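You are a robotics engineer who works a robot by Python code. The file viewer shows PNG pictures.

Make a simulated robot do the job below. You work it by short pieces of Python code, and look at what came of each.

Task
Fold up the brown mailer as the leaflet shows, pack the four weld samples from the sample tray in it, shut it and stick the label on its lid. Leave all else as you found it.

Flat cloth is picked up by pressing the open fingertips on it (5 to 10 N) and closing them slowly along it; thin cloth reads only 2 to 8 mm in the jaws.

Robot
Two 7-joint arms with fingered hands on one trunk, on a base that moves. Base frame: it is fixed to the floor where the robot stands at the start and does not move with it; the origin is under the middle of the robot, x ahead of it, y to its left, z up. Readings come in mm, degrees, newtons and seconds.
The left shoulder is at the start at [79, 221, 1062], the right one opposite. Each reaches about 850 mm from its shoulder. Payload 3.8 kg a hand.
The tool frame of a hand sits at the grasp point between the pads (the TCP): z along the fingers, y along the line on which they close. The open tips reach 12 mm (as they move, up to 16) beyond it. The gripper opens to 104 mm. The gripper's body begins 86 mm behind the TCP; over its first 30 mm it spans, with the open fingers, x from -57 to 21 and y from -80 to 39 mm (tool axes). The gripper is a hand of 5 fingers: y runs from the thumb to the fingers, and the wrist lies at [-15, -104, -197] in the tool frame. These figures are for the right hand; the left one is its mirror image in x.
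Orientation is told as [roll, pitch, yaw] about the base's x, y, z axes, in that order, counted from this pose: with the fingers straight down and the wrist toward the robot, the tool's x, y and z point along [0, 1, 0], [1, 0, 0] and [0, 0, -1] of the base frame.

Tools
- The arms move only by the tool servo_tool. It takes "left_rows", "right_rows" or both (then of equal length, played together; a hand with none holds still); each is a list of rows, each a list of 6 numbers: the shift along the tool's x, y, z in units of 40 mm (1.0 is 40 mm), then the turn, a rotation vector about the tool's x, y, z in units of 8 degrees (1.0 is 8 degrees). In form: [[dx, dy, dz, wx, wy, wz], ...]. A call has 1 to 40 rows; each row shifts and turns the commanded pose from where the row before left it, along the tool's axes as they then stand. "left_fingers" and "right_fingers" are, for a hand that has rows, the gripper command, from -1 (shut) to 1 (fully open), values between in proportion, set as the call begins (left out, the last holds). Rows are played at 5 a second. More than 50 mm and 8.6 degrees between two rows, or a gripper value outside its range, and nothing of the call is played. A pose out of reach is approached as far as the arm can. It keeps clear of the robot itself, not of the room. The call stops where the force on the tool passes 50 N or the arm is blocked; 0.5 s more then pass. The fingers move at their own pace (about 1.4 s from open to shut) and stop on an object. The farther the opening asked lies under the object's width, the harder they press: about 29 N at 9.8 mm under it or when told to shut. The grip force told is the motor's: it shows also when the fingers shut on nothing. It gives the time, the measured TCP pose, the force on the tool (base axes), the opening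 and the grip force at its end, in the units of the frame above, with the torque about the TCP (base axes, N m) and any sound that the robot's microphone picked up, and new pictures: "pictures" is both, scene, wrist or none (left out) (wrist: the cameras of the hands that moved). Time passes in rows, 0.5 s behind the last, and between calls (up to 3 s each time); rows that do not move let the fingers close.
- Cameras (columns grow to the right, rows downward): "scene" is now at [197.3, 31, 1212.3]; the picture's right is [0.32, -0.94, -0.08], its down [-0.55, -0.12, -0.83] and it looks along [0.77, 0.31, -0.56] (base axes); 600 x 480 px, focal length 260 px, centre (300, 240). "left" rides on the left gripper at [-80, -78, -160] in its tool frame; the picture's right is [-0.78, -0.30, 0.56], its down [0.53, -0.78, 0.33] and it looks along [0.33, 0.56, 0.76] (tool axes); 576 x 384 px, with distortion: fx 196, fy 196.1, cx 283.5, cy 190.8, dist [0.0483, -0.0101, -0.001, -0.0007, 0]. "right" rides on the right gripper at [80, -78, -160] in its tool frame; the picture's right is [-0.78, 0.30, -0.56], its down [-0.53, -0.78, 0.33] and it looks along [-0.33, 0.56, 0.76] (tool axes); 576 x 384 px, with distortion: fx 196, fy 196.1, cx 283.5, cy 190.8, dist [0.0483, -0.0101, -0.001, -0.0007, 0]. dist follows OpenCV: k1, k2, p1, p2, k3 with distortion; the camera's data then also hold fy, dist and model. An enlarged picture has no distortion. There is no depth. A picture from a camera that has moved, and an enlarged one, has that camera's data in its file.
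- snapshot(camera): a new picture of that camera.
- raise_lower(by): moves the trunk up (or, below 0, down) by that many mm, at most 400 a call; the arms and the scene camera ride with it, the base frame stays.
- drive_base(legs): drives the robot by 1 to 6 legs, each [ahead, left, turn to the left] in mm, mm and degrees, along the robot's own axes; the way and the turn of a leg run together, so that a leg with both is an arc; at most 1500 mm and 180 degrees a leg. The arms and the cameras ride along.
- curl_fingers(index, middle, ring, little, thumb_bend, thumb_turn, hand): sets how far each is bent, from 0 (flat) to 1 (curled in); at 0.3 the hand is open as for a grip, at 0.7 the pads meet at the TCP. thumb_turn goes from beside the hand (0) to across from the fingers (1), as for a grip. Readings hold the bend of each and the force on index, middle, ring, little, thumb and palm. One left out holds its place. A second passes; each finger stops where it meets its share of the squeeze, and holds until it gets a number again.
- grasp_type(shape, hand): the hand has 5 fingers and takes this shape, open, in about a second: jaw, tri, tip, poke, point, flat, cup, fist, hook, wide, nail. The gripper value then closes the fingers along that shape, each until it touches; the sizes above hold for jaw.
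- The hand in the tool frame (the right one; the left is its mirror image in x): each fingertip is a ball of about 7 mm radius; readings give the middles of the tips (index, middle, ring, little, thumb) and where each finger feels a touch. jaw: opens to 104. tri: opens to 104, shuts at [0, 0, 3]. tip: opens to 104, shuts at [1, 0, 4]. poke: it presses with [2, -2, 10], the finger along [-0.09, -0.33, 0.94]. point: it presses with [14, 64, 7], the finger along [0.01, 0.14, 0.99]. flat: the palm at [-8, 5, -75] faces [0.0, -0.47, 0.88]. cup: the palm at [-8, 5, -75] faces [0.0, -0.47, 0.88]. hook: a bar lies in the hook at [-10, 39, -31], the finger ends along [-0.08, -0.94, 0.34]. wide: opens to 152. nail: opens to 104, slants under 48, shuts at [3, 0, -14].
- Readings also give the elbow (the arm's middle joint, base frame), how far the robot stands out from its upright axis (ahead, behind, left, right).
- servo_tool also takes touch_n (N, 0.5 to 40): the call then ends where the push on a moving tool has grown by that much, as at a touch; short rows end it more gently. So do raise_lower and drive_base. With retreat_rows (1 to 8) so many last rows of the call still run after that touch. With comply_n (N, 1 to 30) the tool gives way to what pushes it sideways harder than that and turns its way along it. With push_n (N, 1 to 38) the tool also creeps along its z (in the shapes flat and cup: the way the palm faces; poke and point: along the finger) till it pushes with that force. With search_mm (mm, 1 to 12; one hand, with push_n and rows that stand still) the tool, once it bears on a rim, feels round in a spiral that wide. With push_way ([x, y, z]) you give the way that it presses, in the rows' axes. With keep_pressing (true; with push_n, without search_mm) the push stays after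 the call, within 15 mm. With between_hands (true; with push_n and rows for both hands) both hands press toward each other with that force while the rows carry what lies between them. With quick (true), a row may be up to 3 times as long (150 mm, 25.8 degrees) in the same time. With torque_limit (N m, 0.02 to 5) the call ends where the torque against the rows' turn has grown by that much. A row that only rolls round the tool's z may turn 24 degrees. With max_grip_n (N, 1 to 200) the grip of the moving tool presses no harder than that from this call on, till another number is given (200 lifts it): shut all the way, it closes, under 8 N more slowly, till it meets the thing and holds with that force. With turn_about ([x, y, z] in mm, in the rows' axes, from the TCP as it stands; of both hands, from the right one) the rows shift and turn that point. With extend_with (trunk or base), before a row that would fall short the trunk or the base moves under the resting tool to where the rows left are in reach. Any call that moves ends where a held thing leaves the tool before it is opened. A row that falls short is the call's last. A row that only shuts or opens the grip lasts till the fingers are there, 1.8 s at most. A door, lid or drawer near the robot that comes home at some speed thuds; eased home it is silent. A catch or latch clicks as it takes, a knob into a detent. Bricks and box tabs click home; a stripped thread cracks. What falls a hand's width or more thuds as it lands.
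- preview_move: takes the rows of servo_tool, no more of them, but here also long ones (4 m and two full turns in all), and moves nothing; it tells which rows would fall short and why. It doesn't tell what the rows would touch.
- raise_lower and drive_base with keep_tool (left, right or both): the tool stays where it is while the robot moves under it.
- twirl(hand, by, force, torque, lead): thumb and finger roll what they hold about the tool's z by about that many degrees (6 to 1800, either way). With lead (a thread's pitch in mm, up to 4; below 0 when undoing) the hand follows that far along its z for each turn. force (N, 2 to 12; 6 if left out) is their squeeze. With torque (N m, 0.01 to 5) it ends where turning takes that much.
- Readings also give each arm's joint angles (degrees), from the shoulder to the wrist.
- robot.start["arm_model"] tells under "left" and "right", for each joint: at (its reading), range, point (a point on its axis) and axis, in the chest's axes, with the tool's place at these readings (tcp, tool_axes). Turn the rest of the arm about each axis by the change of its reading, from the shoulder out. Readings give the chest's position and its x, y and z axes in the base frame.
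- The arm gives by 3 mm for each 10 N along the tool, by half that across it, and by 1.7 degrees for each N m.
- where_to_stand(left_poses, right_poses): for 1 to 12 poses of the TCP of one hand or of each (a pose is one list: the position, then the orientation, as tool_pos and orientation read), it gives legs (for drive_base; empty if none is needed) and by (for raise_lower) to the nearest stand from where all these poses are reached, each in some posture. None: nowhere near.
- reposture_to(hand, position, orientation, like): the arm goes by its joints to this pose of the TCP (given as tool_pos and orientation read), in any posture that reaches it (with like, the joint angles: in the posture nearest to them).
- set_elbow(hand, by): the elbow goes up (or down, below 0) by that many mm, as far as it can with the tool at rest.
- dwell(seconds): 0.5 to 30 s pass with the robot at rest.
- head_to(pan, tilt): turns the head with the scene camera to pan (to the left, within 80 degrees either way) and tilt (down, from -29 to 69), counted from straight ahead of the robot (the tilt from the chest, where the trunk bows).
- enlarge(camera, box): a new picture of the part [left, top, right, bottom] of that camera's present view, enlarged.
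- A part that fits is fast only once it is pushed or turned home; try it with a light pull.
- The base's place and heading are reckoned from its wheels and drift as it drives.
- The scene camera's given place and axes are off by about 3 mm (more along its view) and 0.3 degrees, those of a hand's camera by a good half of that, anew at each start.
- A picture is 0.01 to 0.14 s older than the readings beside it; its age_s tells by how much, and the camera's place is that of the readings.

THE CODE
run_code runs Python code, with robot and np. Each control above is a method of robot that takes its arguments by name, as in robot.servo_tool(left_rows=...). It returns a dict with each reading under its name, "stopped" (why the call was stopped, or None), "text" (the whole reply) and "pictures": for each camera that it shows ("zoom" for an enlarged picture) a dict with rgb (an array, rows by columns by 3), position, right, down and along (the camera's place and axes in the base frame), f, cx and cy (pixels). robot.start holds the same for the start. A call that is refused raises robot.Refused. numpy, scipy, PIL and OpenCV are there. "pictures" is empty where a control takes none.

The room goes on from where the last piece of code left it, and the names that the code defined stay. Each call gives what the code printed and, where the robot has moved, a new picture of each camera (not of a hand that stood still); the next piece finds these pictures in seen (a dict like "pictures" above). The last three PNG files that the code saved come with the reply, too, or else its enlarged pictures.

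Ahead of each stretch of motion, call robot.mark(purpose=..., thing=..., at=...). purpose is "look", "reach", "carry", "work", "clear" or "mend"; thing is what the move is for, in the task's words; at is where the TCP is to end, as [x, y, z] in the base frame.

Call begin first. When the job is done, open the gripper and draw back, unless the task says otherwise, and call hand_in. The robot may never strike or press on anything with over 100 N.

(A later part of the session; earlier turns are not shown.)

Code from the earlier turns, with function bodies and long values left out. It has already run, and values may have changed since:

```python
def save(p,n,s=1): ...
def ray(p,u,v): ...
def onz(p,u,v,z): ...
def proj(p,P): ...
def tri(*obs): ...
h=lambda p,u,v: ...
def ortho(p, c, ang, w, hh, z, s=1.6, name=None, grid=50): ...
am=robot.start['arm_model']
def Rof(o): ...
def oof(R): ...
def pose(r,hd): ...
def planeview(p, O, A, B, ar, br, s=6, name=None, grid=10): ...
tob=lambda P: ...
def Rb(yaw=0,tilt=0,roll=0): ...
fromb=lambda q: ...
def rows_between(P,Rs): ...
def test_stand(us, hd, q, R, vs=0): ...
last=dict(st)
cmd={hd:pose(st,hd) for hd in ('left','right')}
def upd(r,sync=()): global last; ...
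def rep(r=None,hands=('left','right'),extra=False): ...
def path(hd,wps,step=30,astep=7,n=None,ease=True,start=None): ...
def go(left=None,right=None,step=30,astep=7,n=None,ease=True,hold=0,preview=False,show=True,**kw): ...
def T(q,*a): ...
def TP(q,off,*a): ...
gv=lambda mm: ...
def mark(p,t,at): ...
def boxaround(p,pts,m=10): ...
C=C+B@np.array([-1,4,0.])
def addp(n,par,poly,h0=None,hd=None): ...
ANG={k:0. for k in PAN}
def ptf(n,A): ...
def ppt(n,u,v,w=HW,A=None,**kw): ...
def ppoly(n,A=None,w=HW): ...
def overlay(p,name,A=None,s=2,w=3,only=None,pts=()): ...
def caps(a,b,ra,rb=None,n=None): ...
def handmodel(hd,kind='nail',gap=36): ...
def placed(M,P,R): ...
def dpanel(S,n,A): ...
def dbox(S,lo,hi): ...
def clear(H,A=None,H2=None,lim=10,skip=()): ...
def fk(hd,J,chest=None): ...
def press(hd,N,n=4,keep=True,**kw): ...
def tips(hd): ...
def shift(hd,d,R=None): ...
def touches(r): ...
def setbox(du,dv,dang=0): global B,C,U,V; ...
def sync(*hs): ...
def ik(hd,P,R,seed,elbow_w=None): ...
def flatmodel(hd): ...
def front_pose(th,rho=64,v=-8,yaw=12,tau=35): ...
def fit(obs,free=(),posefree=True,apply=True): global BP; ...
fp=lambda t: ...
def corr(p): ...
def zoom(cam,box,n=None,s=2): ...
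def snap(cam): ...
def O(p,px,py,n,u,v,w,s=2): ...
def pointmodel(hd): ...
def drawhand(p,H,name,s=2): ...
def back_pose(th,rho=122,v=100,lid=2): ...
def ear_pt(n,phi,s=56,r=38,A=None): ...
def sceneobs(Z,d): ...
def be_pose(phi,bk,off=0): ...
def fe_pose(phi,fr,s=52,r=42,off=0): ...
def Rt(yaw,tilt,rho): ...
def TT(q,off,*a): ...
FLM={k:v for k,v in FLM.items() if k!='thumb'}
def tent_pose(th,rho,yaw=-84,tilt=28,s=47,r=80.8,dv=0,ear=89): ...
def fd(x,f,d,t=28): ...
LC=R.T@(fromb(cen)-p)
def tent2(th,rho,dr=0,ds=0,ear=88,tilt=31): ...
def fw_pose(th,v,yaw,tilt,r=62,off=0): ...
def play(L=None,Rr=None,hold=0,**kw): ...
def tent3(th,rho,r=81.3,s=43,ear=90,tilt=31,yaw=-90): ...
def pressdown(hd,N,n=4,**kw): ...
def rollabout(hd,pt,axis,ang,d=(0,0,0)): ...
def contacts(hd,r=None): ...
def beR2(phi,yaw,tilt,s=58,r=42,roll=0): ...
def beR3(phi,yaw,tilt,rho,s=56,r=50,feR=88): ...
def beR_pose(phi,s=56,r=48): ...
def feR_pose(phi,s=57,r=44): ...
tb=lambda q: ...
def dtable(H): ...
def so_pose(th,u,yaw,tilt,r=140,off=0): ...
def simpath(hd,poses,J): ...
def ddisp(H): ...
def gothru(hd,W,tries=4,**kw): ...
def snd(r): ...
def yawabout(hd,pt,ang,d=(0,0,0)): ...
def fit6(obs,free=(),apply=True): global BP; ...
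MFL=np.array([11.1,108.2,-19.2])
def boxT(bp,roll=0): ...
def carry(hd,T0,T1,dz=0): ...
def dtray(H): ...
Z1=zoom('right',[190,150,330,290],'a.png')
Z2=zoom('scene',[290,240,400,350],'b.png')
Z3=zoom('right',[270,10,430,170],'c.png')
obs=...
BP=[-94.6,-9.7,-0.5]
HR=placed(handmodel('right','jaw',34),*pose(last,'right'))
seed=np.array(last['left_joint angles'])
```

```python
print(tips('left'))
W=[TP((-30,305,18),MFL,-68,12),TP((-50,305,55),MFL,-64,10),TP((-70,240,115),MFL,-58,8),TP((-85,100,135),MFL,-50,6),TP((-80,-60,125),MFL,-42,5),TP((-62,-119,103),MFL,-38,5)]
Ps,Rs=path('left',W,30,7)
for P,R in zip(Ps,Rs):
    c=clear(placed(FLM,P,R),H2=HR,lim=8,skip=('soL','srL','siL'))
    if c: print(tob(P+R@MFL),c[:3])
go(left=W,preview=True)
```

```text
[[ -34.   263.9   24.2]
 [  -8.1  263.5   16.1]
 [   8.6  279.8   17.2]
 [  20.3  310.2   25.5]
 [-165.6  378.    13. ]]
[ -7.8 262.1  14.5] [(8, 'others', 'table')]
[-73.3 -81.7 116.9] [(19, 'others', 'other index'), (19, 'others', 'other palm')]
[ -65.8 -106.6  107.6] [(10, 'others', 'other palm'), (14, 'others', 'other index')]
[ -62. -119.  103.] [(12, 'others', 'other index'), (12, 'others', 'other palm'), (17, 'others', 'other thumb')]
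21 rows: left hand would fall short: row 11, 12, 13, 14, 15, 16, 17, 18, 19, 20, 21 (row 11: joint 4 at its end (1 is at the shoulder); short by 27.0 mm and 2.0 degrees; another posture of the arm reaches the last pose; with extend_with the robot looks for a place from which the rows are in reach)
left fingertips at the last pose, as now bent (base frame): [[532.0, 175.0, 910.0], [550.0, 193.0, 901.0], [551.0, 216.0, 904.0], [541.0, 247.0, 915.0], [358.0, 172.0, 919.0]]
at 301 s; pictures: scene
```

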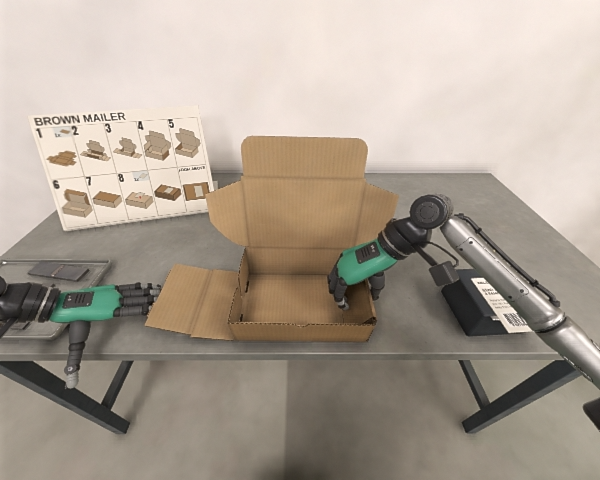

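```python
print(am['left']['range'])
def wd(hd,P,R):
    w=P+R@np.array([15 if hd=='left' else -15,-104,-197.]); sh=fk(hd,np.array(last[hd+'_joint angles']))[2][1]
    return round(np.linalg.norm(w-sh))
W=[TP((-25,305,18),MFL,-70,12),TP((-35,305,55),MFL,-72,12),TP((-30,240,105),MFL,-76,10),TP((-30,100,115),MFL,-78,6),TP((-45,0,115),MFL,-66,3),TP((-62,-70,112),MFL,-50,2),TP((-62,-119,103),MFL,-40,2)]
print([wd('left',*w) for w in W])
Ps,Rs=path('left',W,30,7)
for P,R in zip(Ps,Rs):
    c=clear(placed(FLM,P,R),H2=HR,lim=8,skip=('soL','srL','siL'))
    if c: print(tob(P+R@MFL),c[:3])
go(left=W,preview=True)
```

```text
[[-66.0, 170.0], [-23.0, 147.0], [-147.0, 147.0], [2.0, 144.0], [-164.0, 164.0], [-115.0, 115.0], [-172.0, 172.0]]
[481, 468, 429, 368, 297, 261, 287]
[ -7.8 262.1  14.5] [(8, 'others', 'table')]
[-55.1 -44.7 113.1] [(16, 'others', 'other index'), (19, 'others', 'other palm')]
[-60.6 -65.1 112.2] [(11, 'others', 'other index'), (11, 'others', 'other palm')]
[-61.7 -86.6 109. ] [(3, 'others', 'other index'), (4, 'others', 'other palm'), (23, 'others', 'other others')]
[ -61.8 -108.3  105. ] [(7, 'others', 'other palm'), (10, 'others', 'other index'), (20, 'others', 'other thumb')]
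[ -62. -119.  103.] [(9, 'others', 'other index'), (9, 'others', 'other palm'), (17, 'others', 'other thumb')]
21 rows: every row is in reach
left fingertips at the last pose, as now bent (base frame): [[532.0, 176.0, 911.0], [550.0, 193.0, 902.0], [552.0, 216.0, 905.0], [544.0, 247.0, 917.0], [358.0, 178.0, 927.0]]
at 301 s; pictures: scene
```

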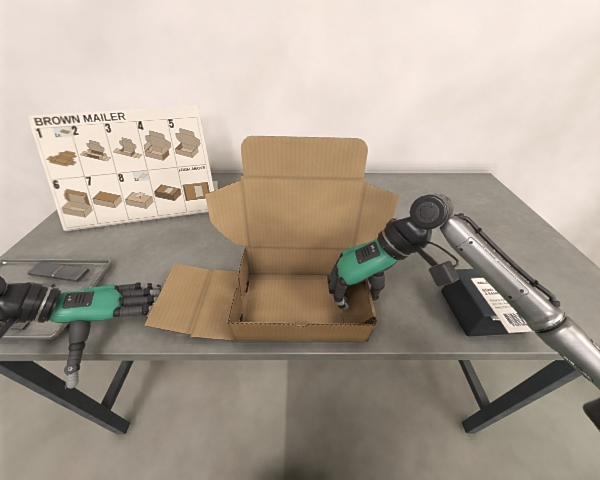

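```python
W=[TP((-25,305,18),MFL,-70,12),TP((-35,305,55),MFL,-72,12),TP((-30,240,105),MFL,-76,10),TP((-35,100,115),MFL,-78,6),TP((-55,0,113),MFL,-70,3),TP((-72,-70,109),MFL,-56,2),TP((-68,-105,104),MFL,-45,2),TP((-63,-119,101),MFL,-40,2)]
print([wd('left',*w) for w in W])
Ps,Rs=path('left',W,30,7)
for P,R in zip(Ps,Rs):
    c=clear(placed(FLM,P,R),H2=HR,lim=8,skip=('soL','srL','siL'))
    if c: print(tob(P+R@MFL),c[:3])
r=go(left=W,preview=True)
if 'every row' in r['text']:
    mark('reach','right side wall ridge of the mailer',W[-1][0])
    r=gothru('left',W)
    rep(); print(tips('left'))
    Z1=zoom('right',[190,150,330,290],'a.png')
    Z2=zoom('scene',[290,240,400,350],'b.png')
```

```text
[481, 468, 429, 364, 301, 263, 274, 287]
[ -7.8 262.1  14.5] [(8, 'others', 'table')]
[-66.4 -49.1 110.2] [(22, 'others', 'other index')]
[-71.9 -70.4 109. ] [(16, 'others', 'other index'), (18, 'others', 'other palm')]
[-69.3 -90.5 106.1] [(9, 'others', 'other index'), (9, 'others', 'other palm')]
[ -66.2 -109.8  103. ] [(11, 'others', 'other palm'), (13, 'others', 'other index')]
[ -63. -119.  101.] [(10, 'others', 'other index'), (10, 'others', 'other palm'), (18, 'others', 'other thumb')]
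21 rows: every row is in reach
left fingertips at the last pose, as now bent (base frame): [[530.0, 176.0, 909.0], [549.0, 193.0, 900.0], [551.0, 216.0, 903.0], [543.0, 247.0, 915.0], [357.0, 178.0, 925.0]]
  > left joints allow a turn about the tool's z of: [230.0, -30.0]
left t 306.2 q [-154.3  -60.1   75.3] yaw,tilt,roll [-40.    1.9   0.4] F [-0.  -0.6  0.8] gap 158.0 ff [0.0, 0.0, 0.0, 0.0, 0.0, 0.0] lag [1.8 1.7 2.7]
  > left joints allow a turn about the tool's z of: [230.0, -30.0]
left t 306.2 q [-154.3  -60.1   75.3] yaw,tilt,roll [-40.    1.9   0.4] F [-0.  -0.6  0.8] gap 158.0 ff [0.0, 0.0, 0.0, 0.0, 0.0, 0.0] lag [1.8 1.7 2.7]
right t 306.2 q [ -26.  -105.7   43. ] yaw,tilt,roll [92.1 -4.8  1. ] F [ 1.4 -0.6  2. ] gap 32.9 ff [0.1, 2.3, 0.0, 0.0, 2.5, 0.0] lag [ 1.7 -1.7 -1.5]
[[ -88.5 -131.9  101.9]
 [ -67.2 -119.6   99.4]
 [ -58.9  -97.9  103. ]
 [ -62.3  -66.9  115.7]
 [-257.7  -99.4  125.1]]
at 306 s; pictures: scene, left, a.png, b.png
```

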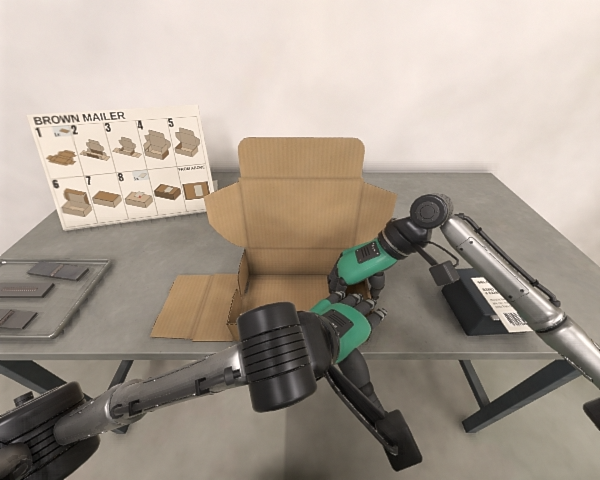

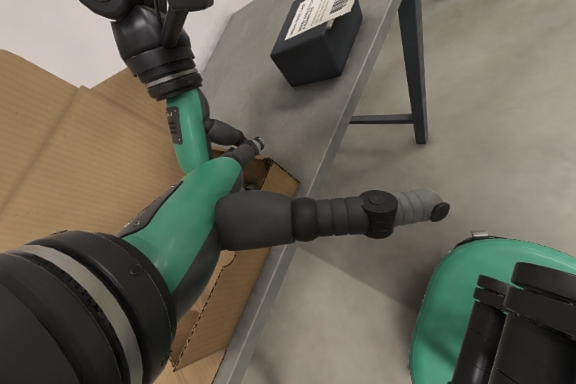

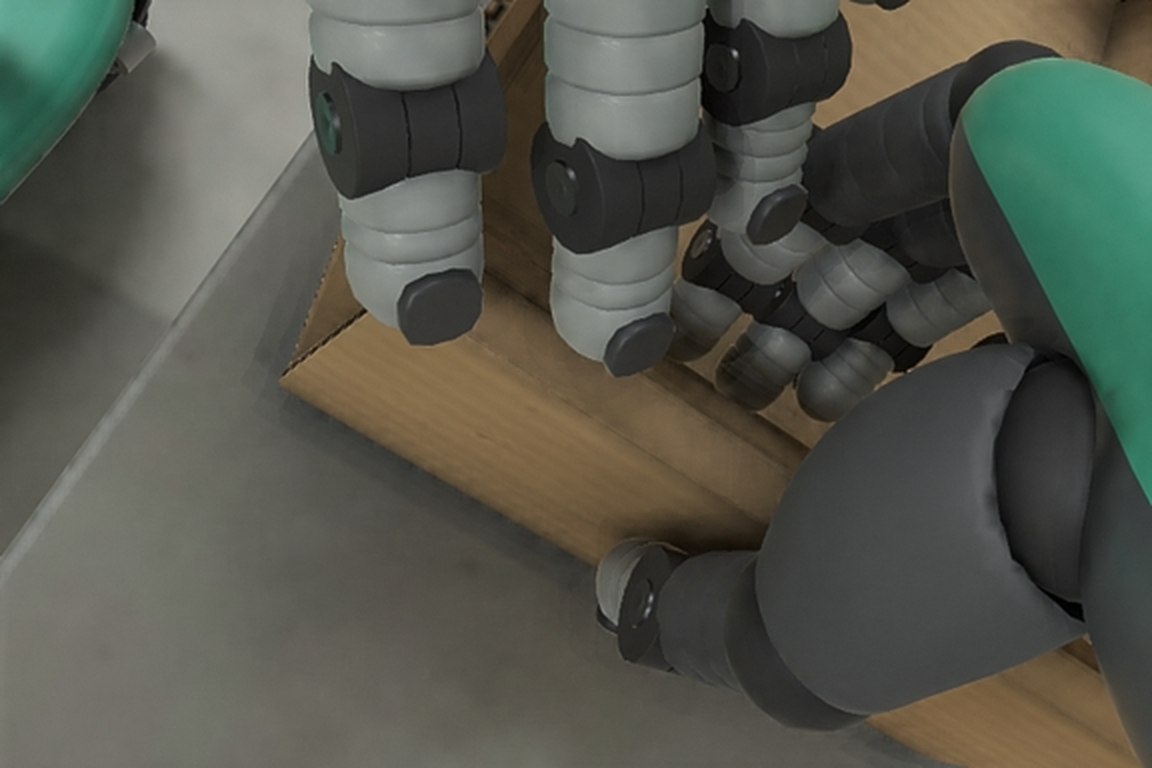

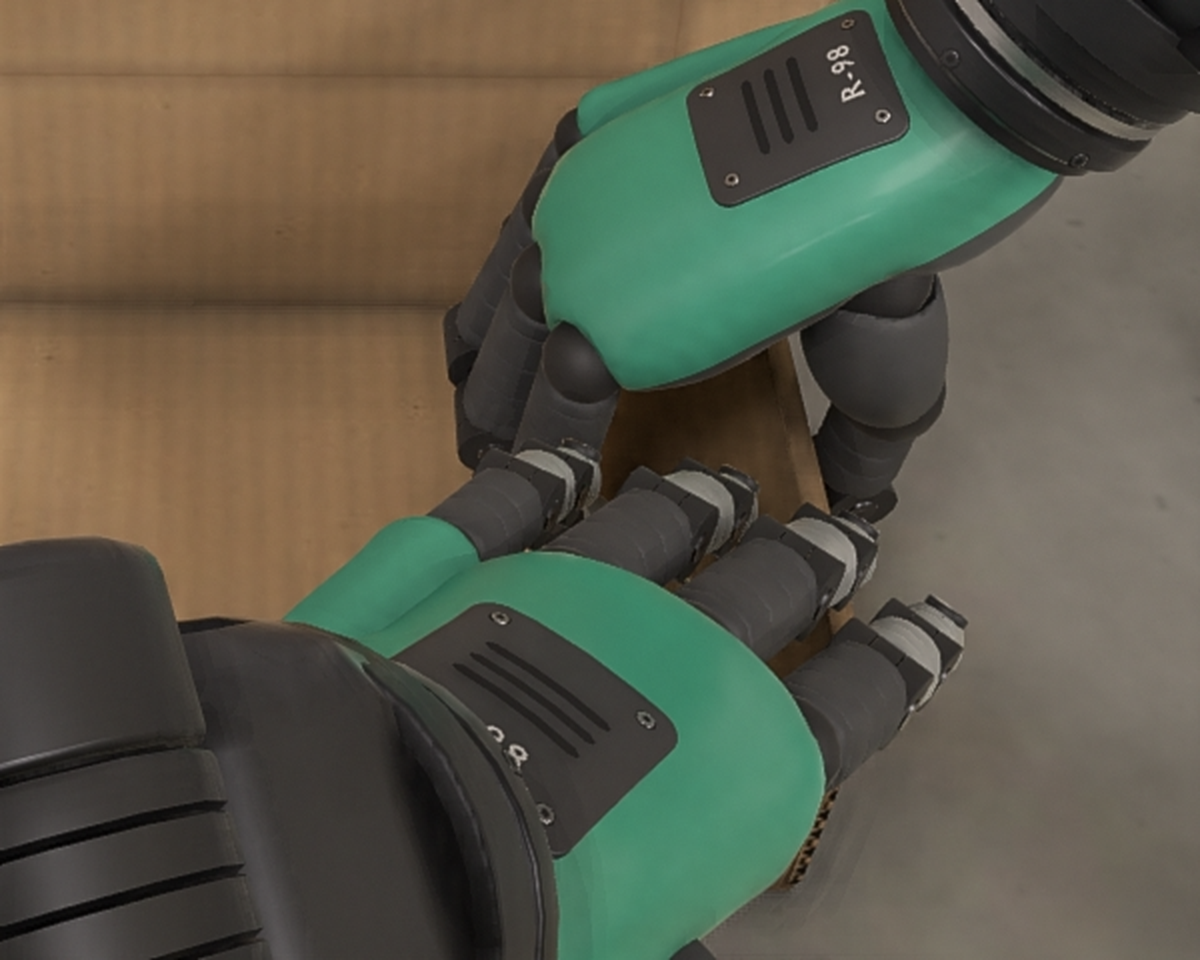

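```python
def at_w(p,px,py,w,s=2):
    o,d=ray(p,px/s-.5+.5/s,py/s-.5+.5/s); t=(C[2]+w-o[2])/d[2]; return tob(o+t*d).round(1)
def px(p,q,s=2): return ((proj(p,fromb(q))[0]+.5)*s).round(0)
print(tob(Z1['position']))
print('tip',at_w(Z1,612,315,100),px(Z1,tips('left')[1]),px(Z1,tips('left')[0]),[px(Z1,t) for t in tips('right')])
print('apex',at_w(Z1,520,297,85),at_w(Z1,690,402,85),at_w(Z1,790,466,85),'outer edge',at_w(Z1,470,340,80.7),at_w(Z1,750,517,80.7))
print('scene apex',at_w(Z2,768,352,85),at_w(Z2,805,500,85),px(Z2,tips('left')[1]))
```

```text
[-100.3 -172.1  209.2]
tip [ -64.9 -121.7  100. ] [602. 291.] [395. 271.] [array([679., 310.]), array([740., 367.]), array([824., 377.]), array([933., 393.]), array([633., 569.])]
apex [ -71.9 -119.7   85. ] [ -44.9 -119.    85. ] [ -27.2 -118.8   85. ] outer edge [ -73.8 -126.4   80.7] [ -27.8 -126.5   80.7]
scene apex [  -5.5 -119.    85. ] [ -43.9 -119.7   85. ] [841. 557.]
at 306 s; pictures: none, as the robot has not moved
```

```python
W=[shift('left',(4,2.7,-4)),shift('left',(4,2.7,-13))]
mark('work','right side wall ridge of the mailer',W[-1][0])
r=go(left=W,step=5,touch_n=3)
print(contacts('left'),tips('left')[1])
r=pressdown('left',14,n=6); print(snd(r)); print(contacts('left'),tips('left')[1]); rep(hands=('right',))
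Z1=zoom('right',[190,150,330,290],'a.png')
Z2=zoom('scene',[290,240,400,350],'b.png')
Z3=zoom('right',[270,10,430,170],'c.png')
```

```text
STOPPED stopped in row 5 (left hand): the force on the tool changed by as much as was asked; the commanded pose now lies on the row's line, as far along as the tool got
  > left joints allow a turn about the tool's z of: [230.0, -50.0]
  > stopped in row 5 (left hand): the force on the tool changed by as much as was asked; the commanded pose now lies on the row's line, as far along as the tool got
left t 308.1 q [-149.3  -56.7   64.8] yaw,tilt,roll [-40.    2.4   0.2] F [0.8 0.5 1.1] gap 158.1 ff [0.1, 1.0, 0.1, 0.0, 0.0, 0.0] lag [0. 0. 0.]
{'middle': array([ -61.5, -118.7,   84. ])} [ -60.2 -116.5   90. ]
  > left joints allow a turn about the tool's z of: [230.0, -40.0]
left t 309.8 q [-150.4  -56.1   58. ] yaw,tilt,roll [-40.3   4.3   0.2] F [-1.6  3.3 11.1] gap 157.9 ff [0.1, 10.7, 0.0, 0.0, 0.0, 0.0] lag [0. 0. 0.]
[]
{'middle': array([ -62.9, -119.9,   84.5])} [ -62.4 -116.    88.6]
  > left joints allow a turn about the tool's z of: [230.0, -40.0]
right t 309.8 q [ -26.3 -105.6   43.3] yaw,tilt,roll [92.1 -4.8  1. ] F [ 0.4 -1.8  0.3] gap 33.8 ff [0.0, 2.1, 0.0, 0.1, 2.8, 0.1] lag [ 2.1 -1.7 -1.8]
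at 310 s; pictures: scene, left, a.png, b.png, c.png
```

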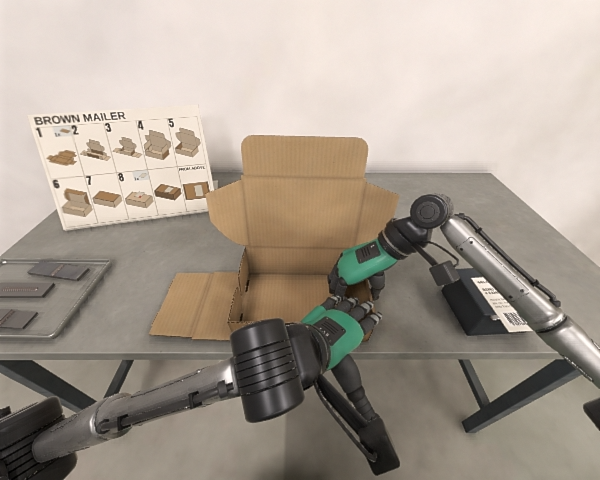

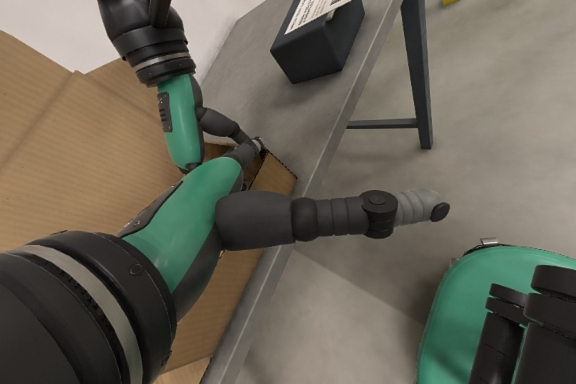

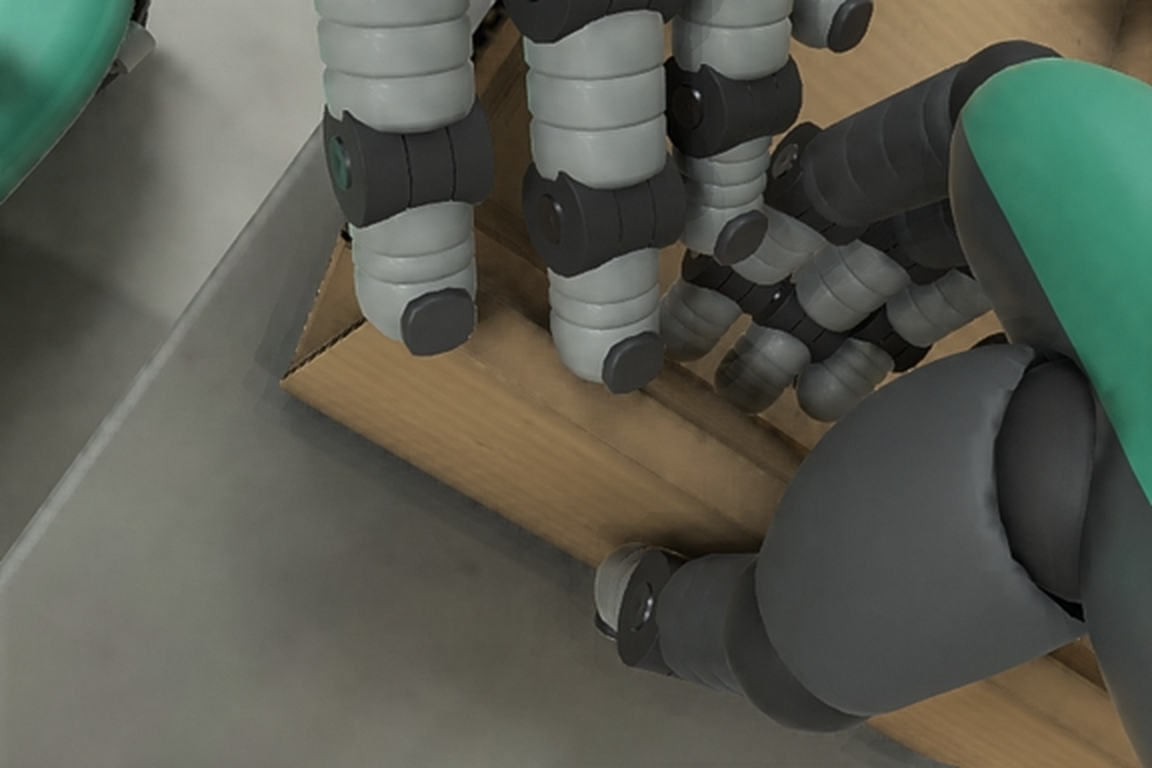

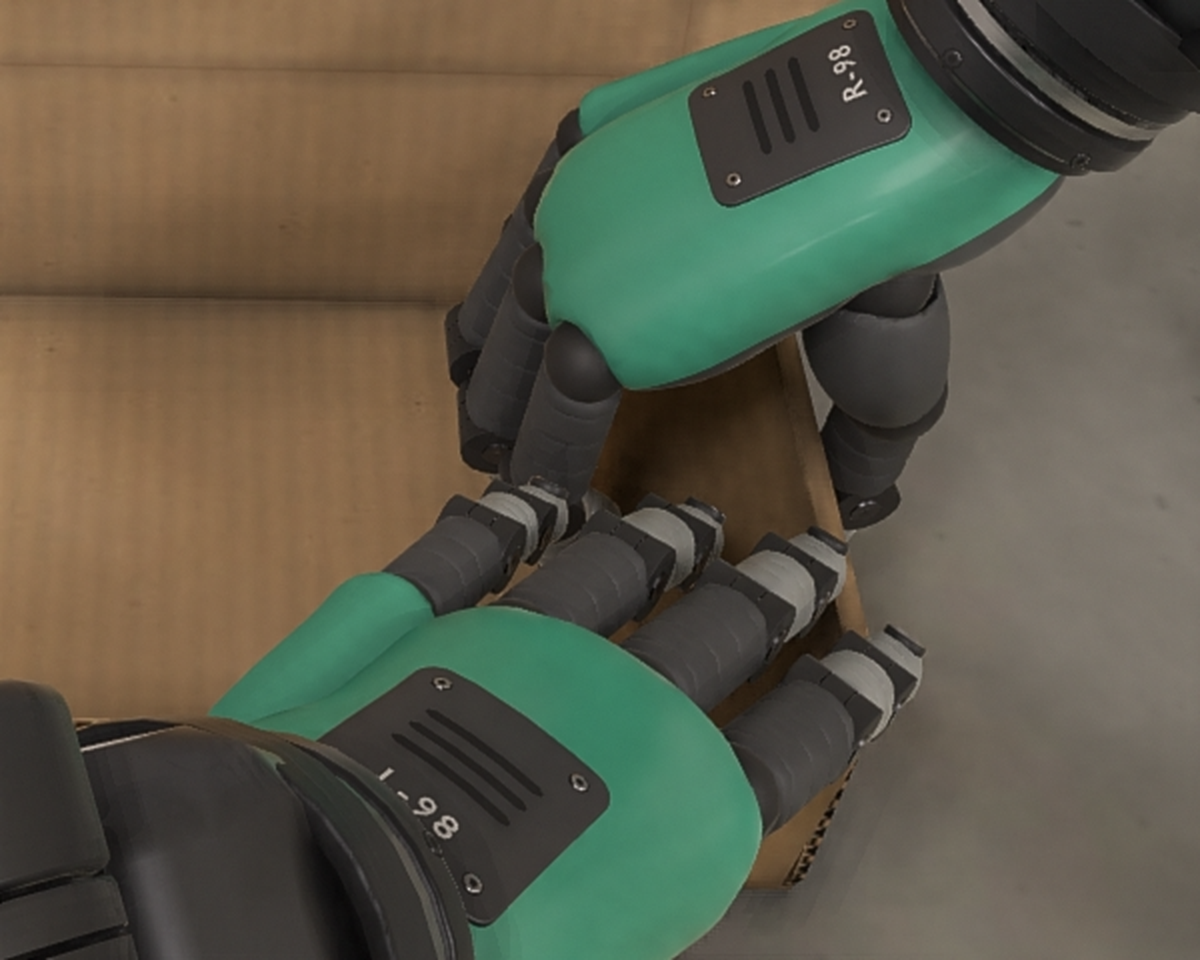

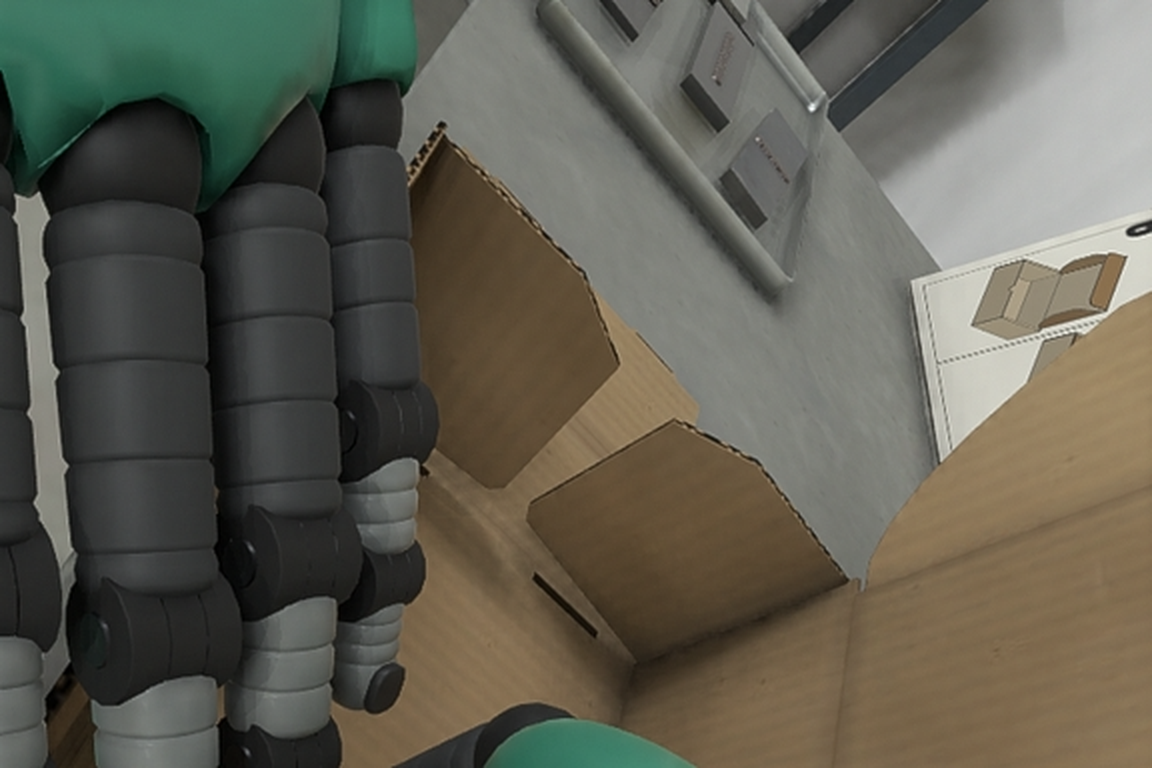

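```python
P,R=TP((-60,-121.5,94),MFL,-40,2)
W=[TP((-61,-117,94),MFL,-40,2),TP((-60,-121.5,94),MFL,-40,2),TP((-60,-121.5,89),MFL,-40,2)]
r=go(left=W,step=5,show=False)
print(contacts('left'),tips('left')[1])
r=pressdown('left',20,n=10); print(snd(r)); print(contacts('left'),tips('left')[1]); rep(hands=('right',))
Z1=zoom('right',[190,150,330,290],'a.png')
Z2=zoom('scene',[290,240,400,350],'b.png')
```

```text
{'middle': array([ -59.7, -125.4,   82.1])} [ -60.8 -121.8   86.8]
  > left joints allow a turn about the tool's z of: [230.0, -40.0]
left t 314.0 q [-150.2  -64.    39.7] yaw,tilt,roll [-41.1   2.4   0.7] F [-3.1 -3.2 12.6] gap 152.3 ff [2.1, 12.9, 4.0, 0.1, 0.0, 0.1] lag [0. 0. 0.]
[]
{'index': array([ -94.5, -122. ,   75.6]), 'middle': array([ -60. , -123.9,   81.5]), 'ring': array([ -51.2, -111.4,   69.7])} [ -56.3 -130.5   79.7]
  > left joints allow a turn about the tool's z of: [230.0, -40.0]
right t 314.0 q [ -25.  -106.6   41.6] yaw,tilt,roll [92.1 -4.8  1. ] F [ 0.4 -0.1  0.5] gap 32.1 ff [0.1, 1.4, 0.0, 0.0, 2.1, 0.1] lag [ 0.8 -0.8 -0.1]
at 314 s; pictures: scene, left, a.png, b.png
```

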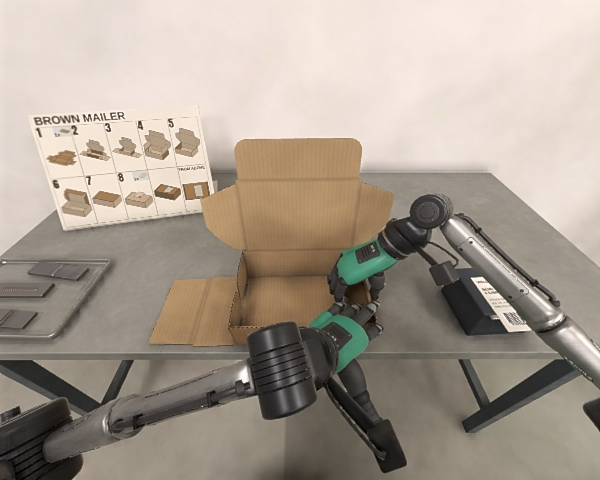

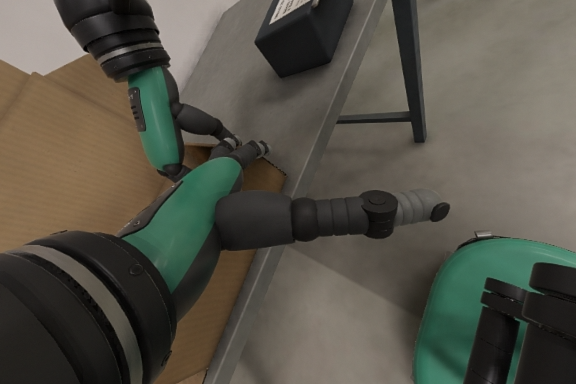

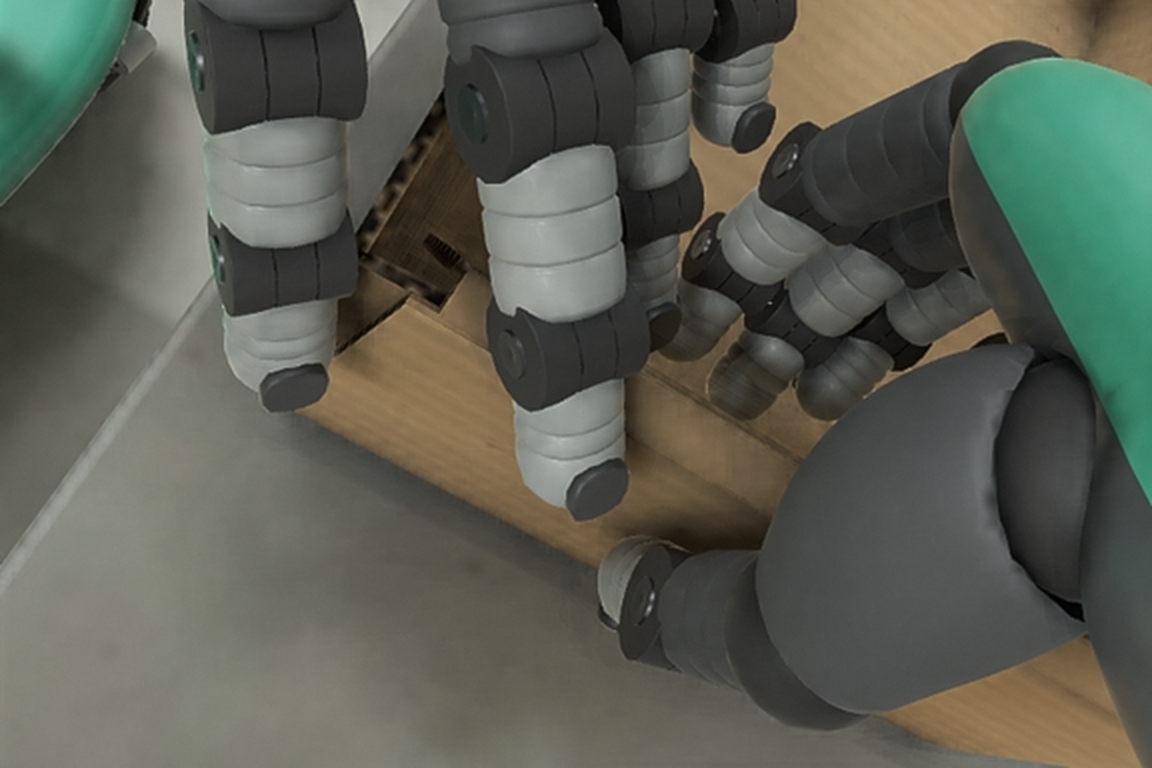

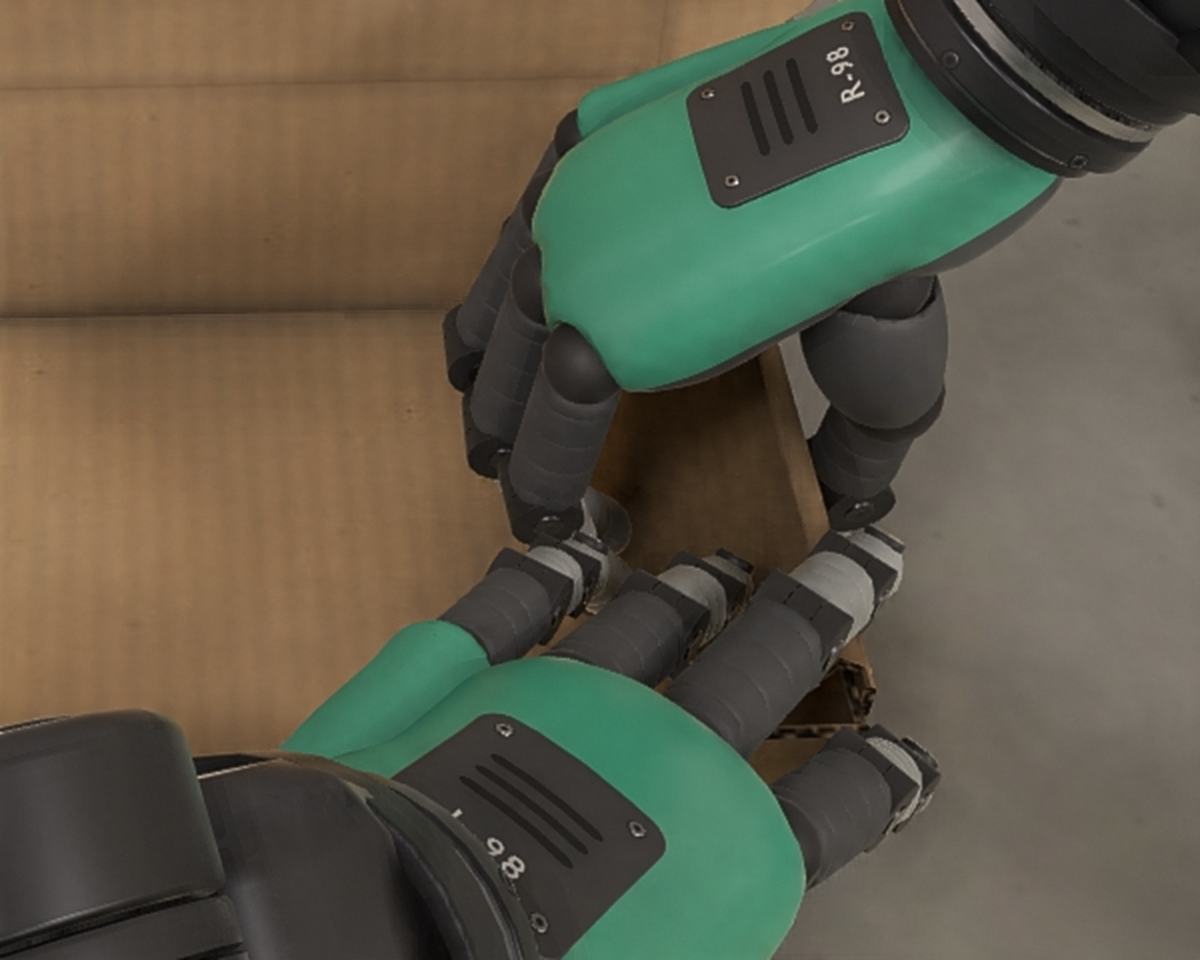

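```python
mark('work','right inner wall of the mailer',cmd['right'][0])
r=upd(robot.curl_fingers(hand='right',index=0.72,middle=0.72,thumb_bend=0.72)); rep(r,extra=True); print(snd(r)); print(contacts('right',r),contacts('left',r))
Z1=zoom('right',[190,150,330,290],'a.png')
Z2=zoom('scene',[290,240,400,350],'b.png')
```

```text
left t 315.4 q [-151.8  -64.6   33.2] yaw,tilt,roll [-41.    3.1   0.6] F [-1.6 -1.6 16.2] gap 156.2 ff [0.0, 15.3, 0.0, 0.1, 0.0, 0.1] lag [1.5 0.6 6.5]
   tips [[-12.5, 93.7, -22.1], [11.0, 119.1, -41.2], [34.0, 98.9, -25.3], [54.2, 76.1, -37.5], [-96.2, -52.3, -52.2]] bend [0.0, 0.0, 0.0, 0.0, 0.17, 0.25] 
   J [38.0, 23.6, -65.6, 133.3, 14.7, -86.7, 37.1] elbow [-282.2  317.1   89.3]
right t 315.4 q [ -24.8 -107.1   41.1] yaw,tilt,roll [92.  -4.8  0.9] F [ 0.6 -3.4  0.6] gap 22.1 ff [1.7, 0.9, 0.0, 0.0, 5.7, 0.1] lag [ 0.6 -0.2  0.4]
   tips [[5.7, 13.6, 4.4], [-11.3, 14.7, 6.2], [-25.4, 25.0, 0.1], [-43.3, 28.0, -12.0], [-1.5, -22.9, 4.5]] bend [0.64, 0.62, 0.56, 0.56, 0.64, 1.0] 
   J [45.1, 36.8, -35.2, 104.6, 77.2, -90.4, -46.8] elbow [-258.5 -378.2  145.1]
[]
{'index': array([-30.9, -99.6,  33. ]), 'middle': array([-13.9, -98.8,  31. ]), 'thumb': array([ -22.7, -124.7,   38.7])} {'middle': array([ -69.6, -121.8,   83.9])}
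at 315 s; pictures: scene, right, left, a.png, b.png
```

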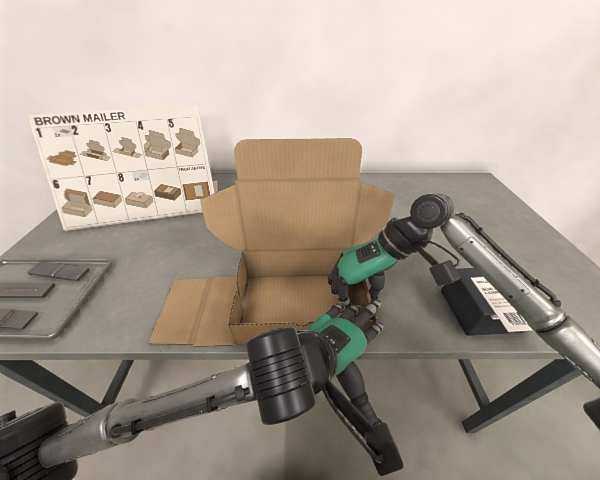

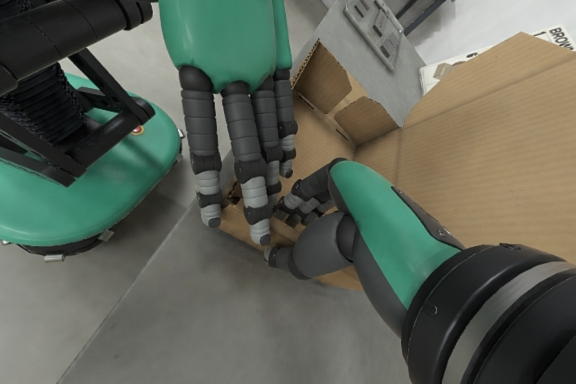

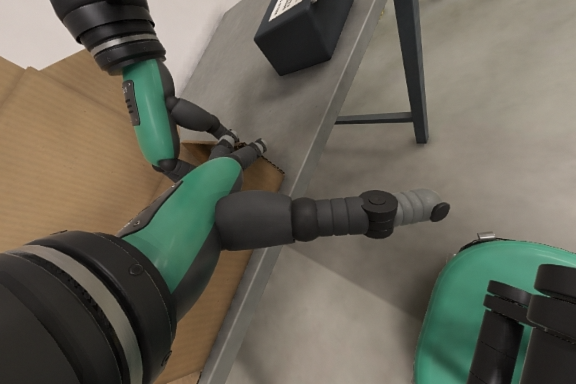

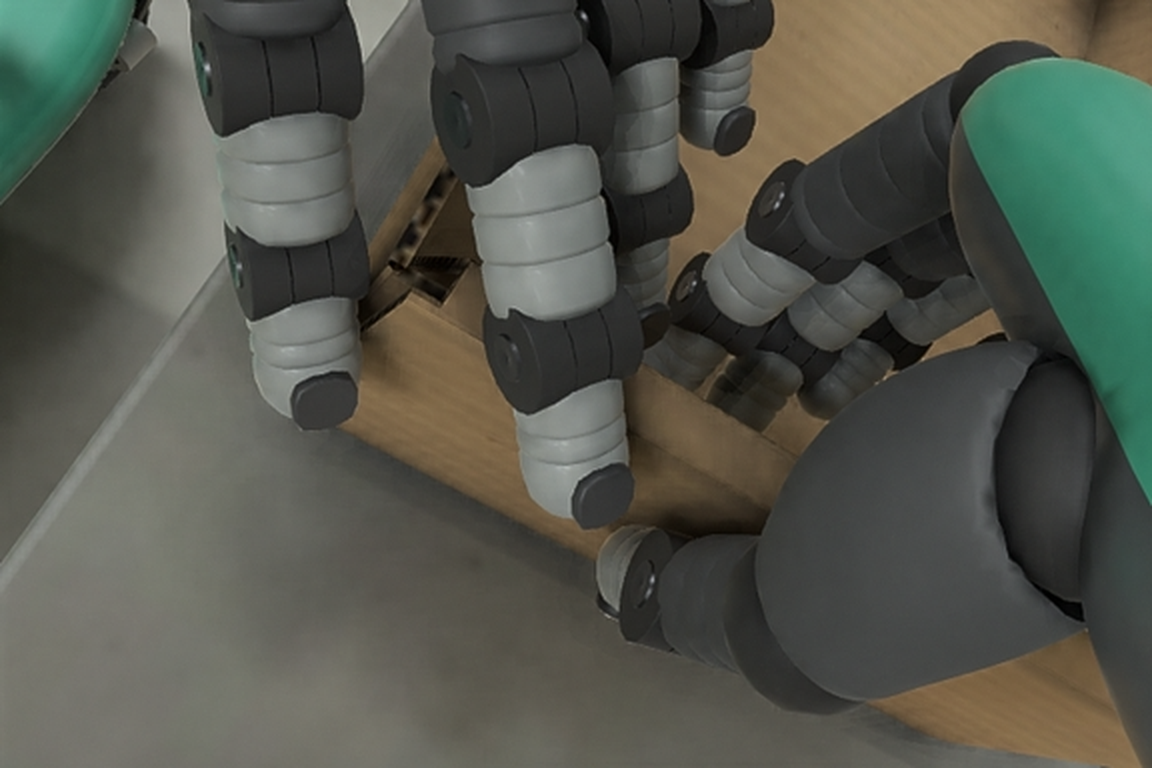

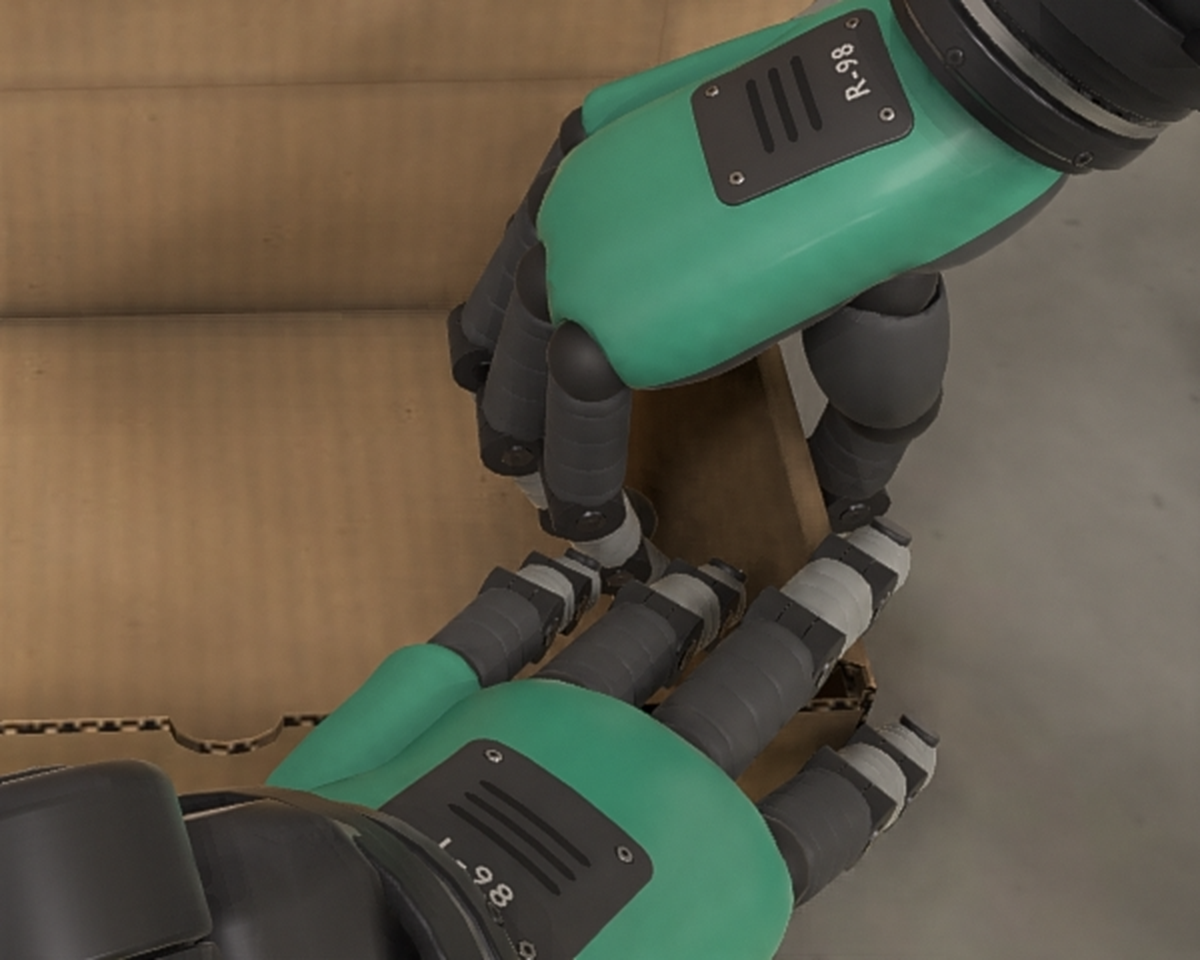

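```python
sync('right')
r=go(right=[shift('right',(0,-12,-2))],step=2.5,hold=2); print(snd(r)); rep(r,extra=True); print(contacts('right',r),contacts('left',r))
Z1=zoom('right',[190,150,330,290],'a.png')
Z2=zoom('scene',[290,240,400,350],'b.png')
```

```text
> right joints allow a turn about the tool's z of: [120.0, -140.0]
right t 317.5 q [ -26.2 -115.7   41.3] yaw,tilt,roll [92.1 -4.6  0.8] F [1.5 5.4 2.2] gap 16.5 ff [4.4, 4.2, 0.1, 0.0, 3.4, 0.0] lag [ 1.4 -3.4 -2.2]
[]
  > right joints allow a turn about the tool's z of: [120.0, -140.0]
left t 317.5 q [-152.3  -64.4   25.8] yaw,tilt,roll [-41.1   2.7   0.6] F [-4.  -2.3 12.7] gap 158.3 ff [0.1, 12.5, 0.7, 0.0, 0.0, 0.0] lag [ 2.   0.4 13.9]
   tips [[-11.9, 96.8, -26.1], [11.1, 121.9, -50.2], [33.8, 96.7, -23.8], [54.2, 76.1, -37.5], [-96.2, -52.3, -52.2]] bend [0.0, 0.0, 0.0, 0.0, 0.17, 0.25] 
   J [37.4, 24.0, -66.2, 132.7, 14.3, -85.8, 36.9] elbow [-281.6  323.4   91. ]
right t 317.5 q [ -26.2 -115.7   41.3] yaw,tilt,roll [92.1 -4.6  0.8] F [1.5 5.4 2.2] gap 16.5 ff [4.4, 4.2, 0.1, 0.0, 3.4, 0.0] lag [ 1.4 -3.4 -2.2]
   tips [[7.4, 14.0, 5.0], [-11.4, 16.2, 6.3], [-25.1, 26.1, -0.2], [-43.3, 28.0, -12.0], [-1.0, -15.3, 4.6]] bend [0.62, 0.61, 0.56, 0.56, 0.66, 1.0] 
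   J [44.2, 38.1, -34.2, 104.7, 78.2, -90.1, -48.1] elbow [-263.6 -382.2  149.9]
{'index': array([ -34.5, -107. ,   33.4]), 'middle': array([ -14.6, -105.2,   32.4]), 'thumb': array([ -25.2, -124.3,   39.5])} {'middle': array([ -67.7, -122.7,   85.2]), 'ring': array([-91.6, -80.1,  79.9])}
at 317 s; pictures: scene, right, left, a.png, b.png
```

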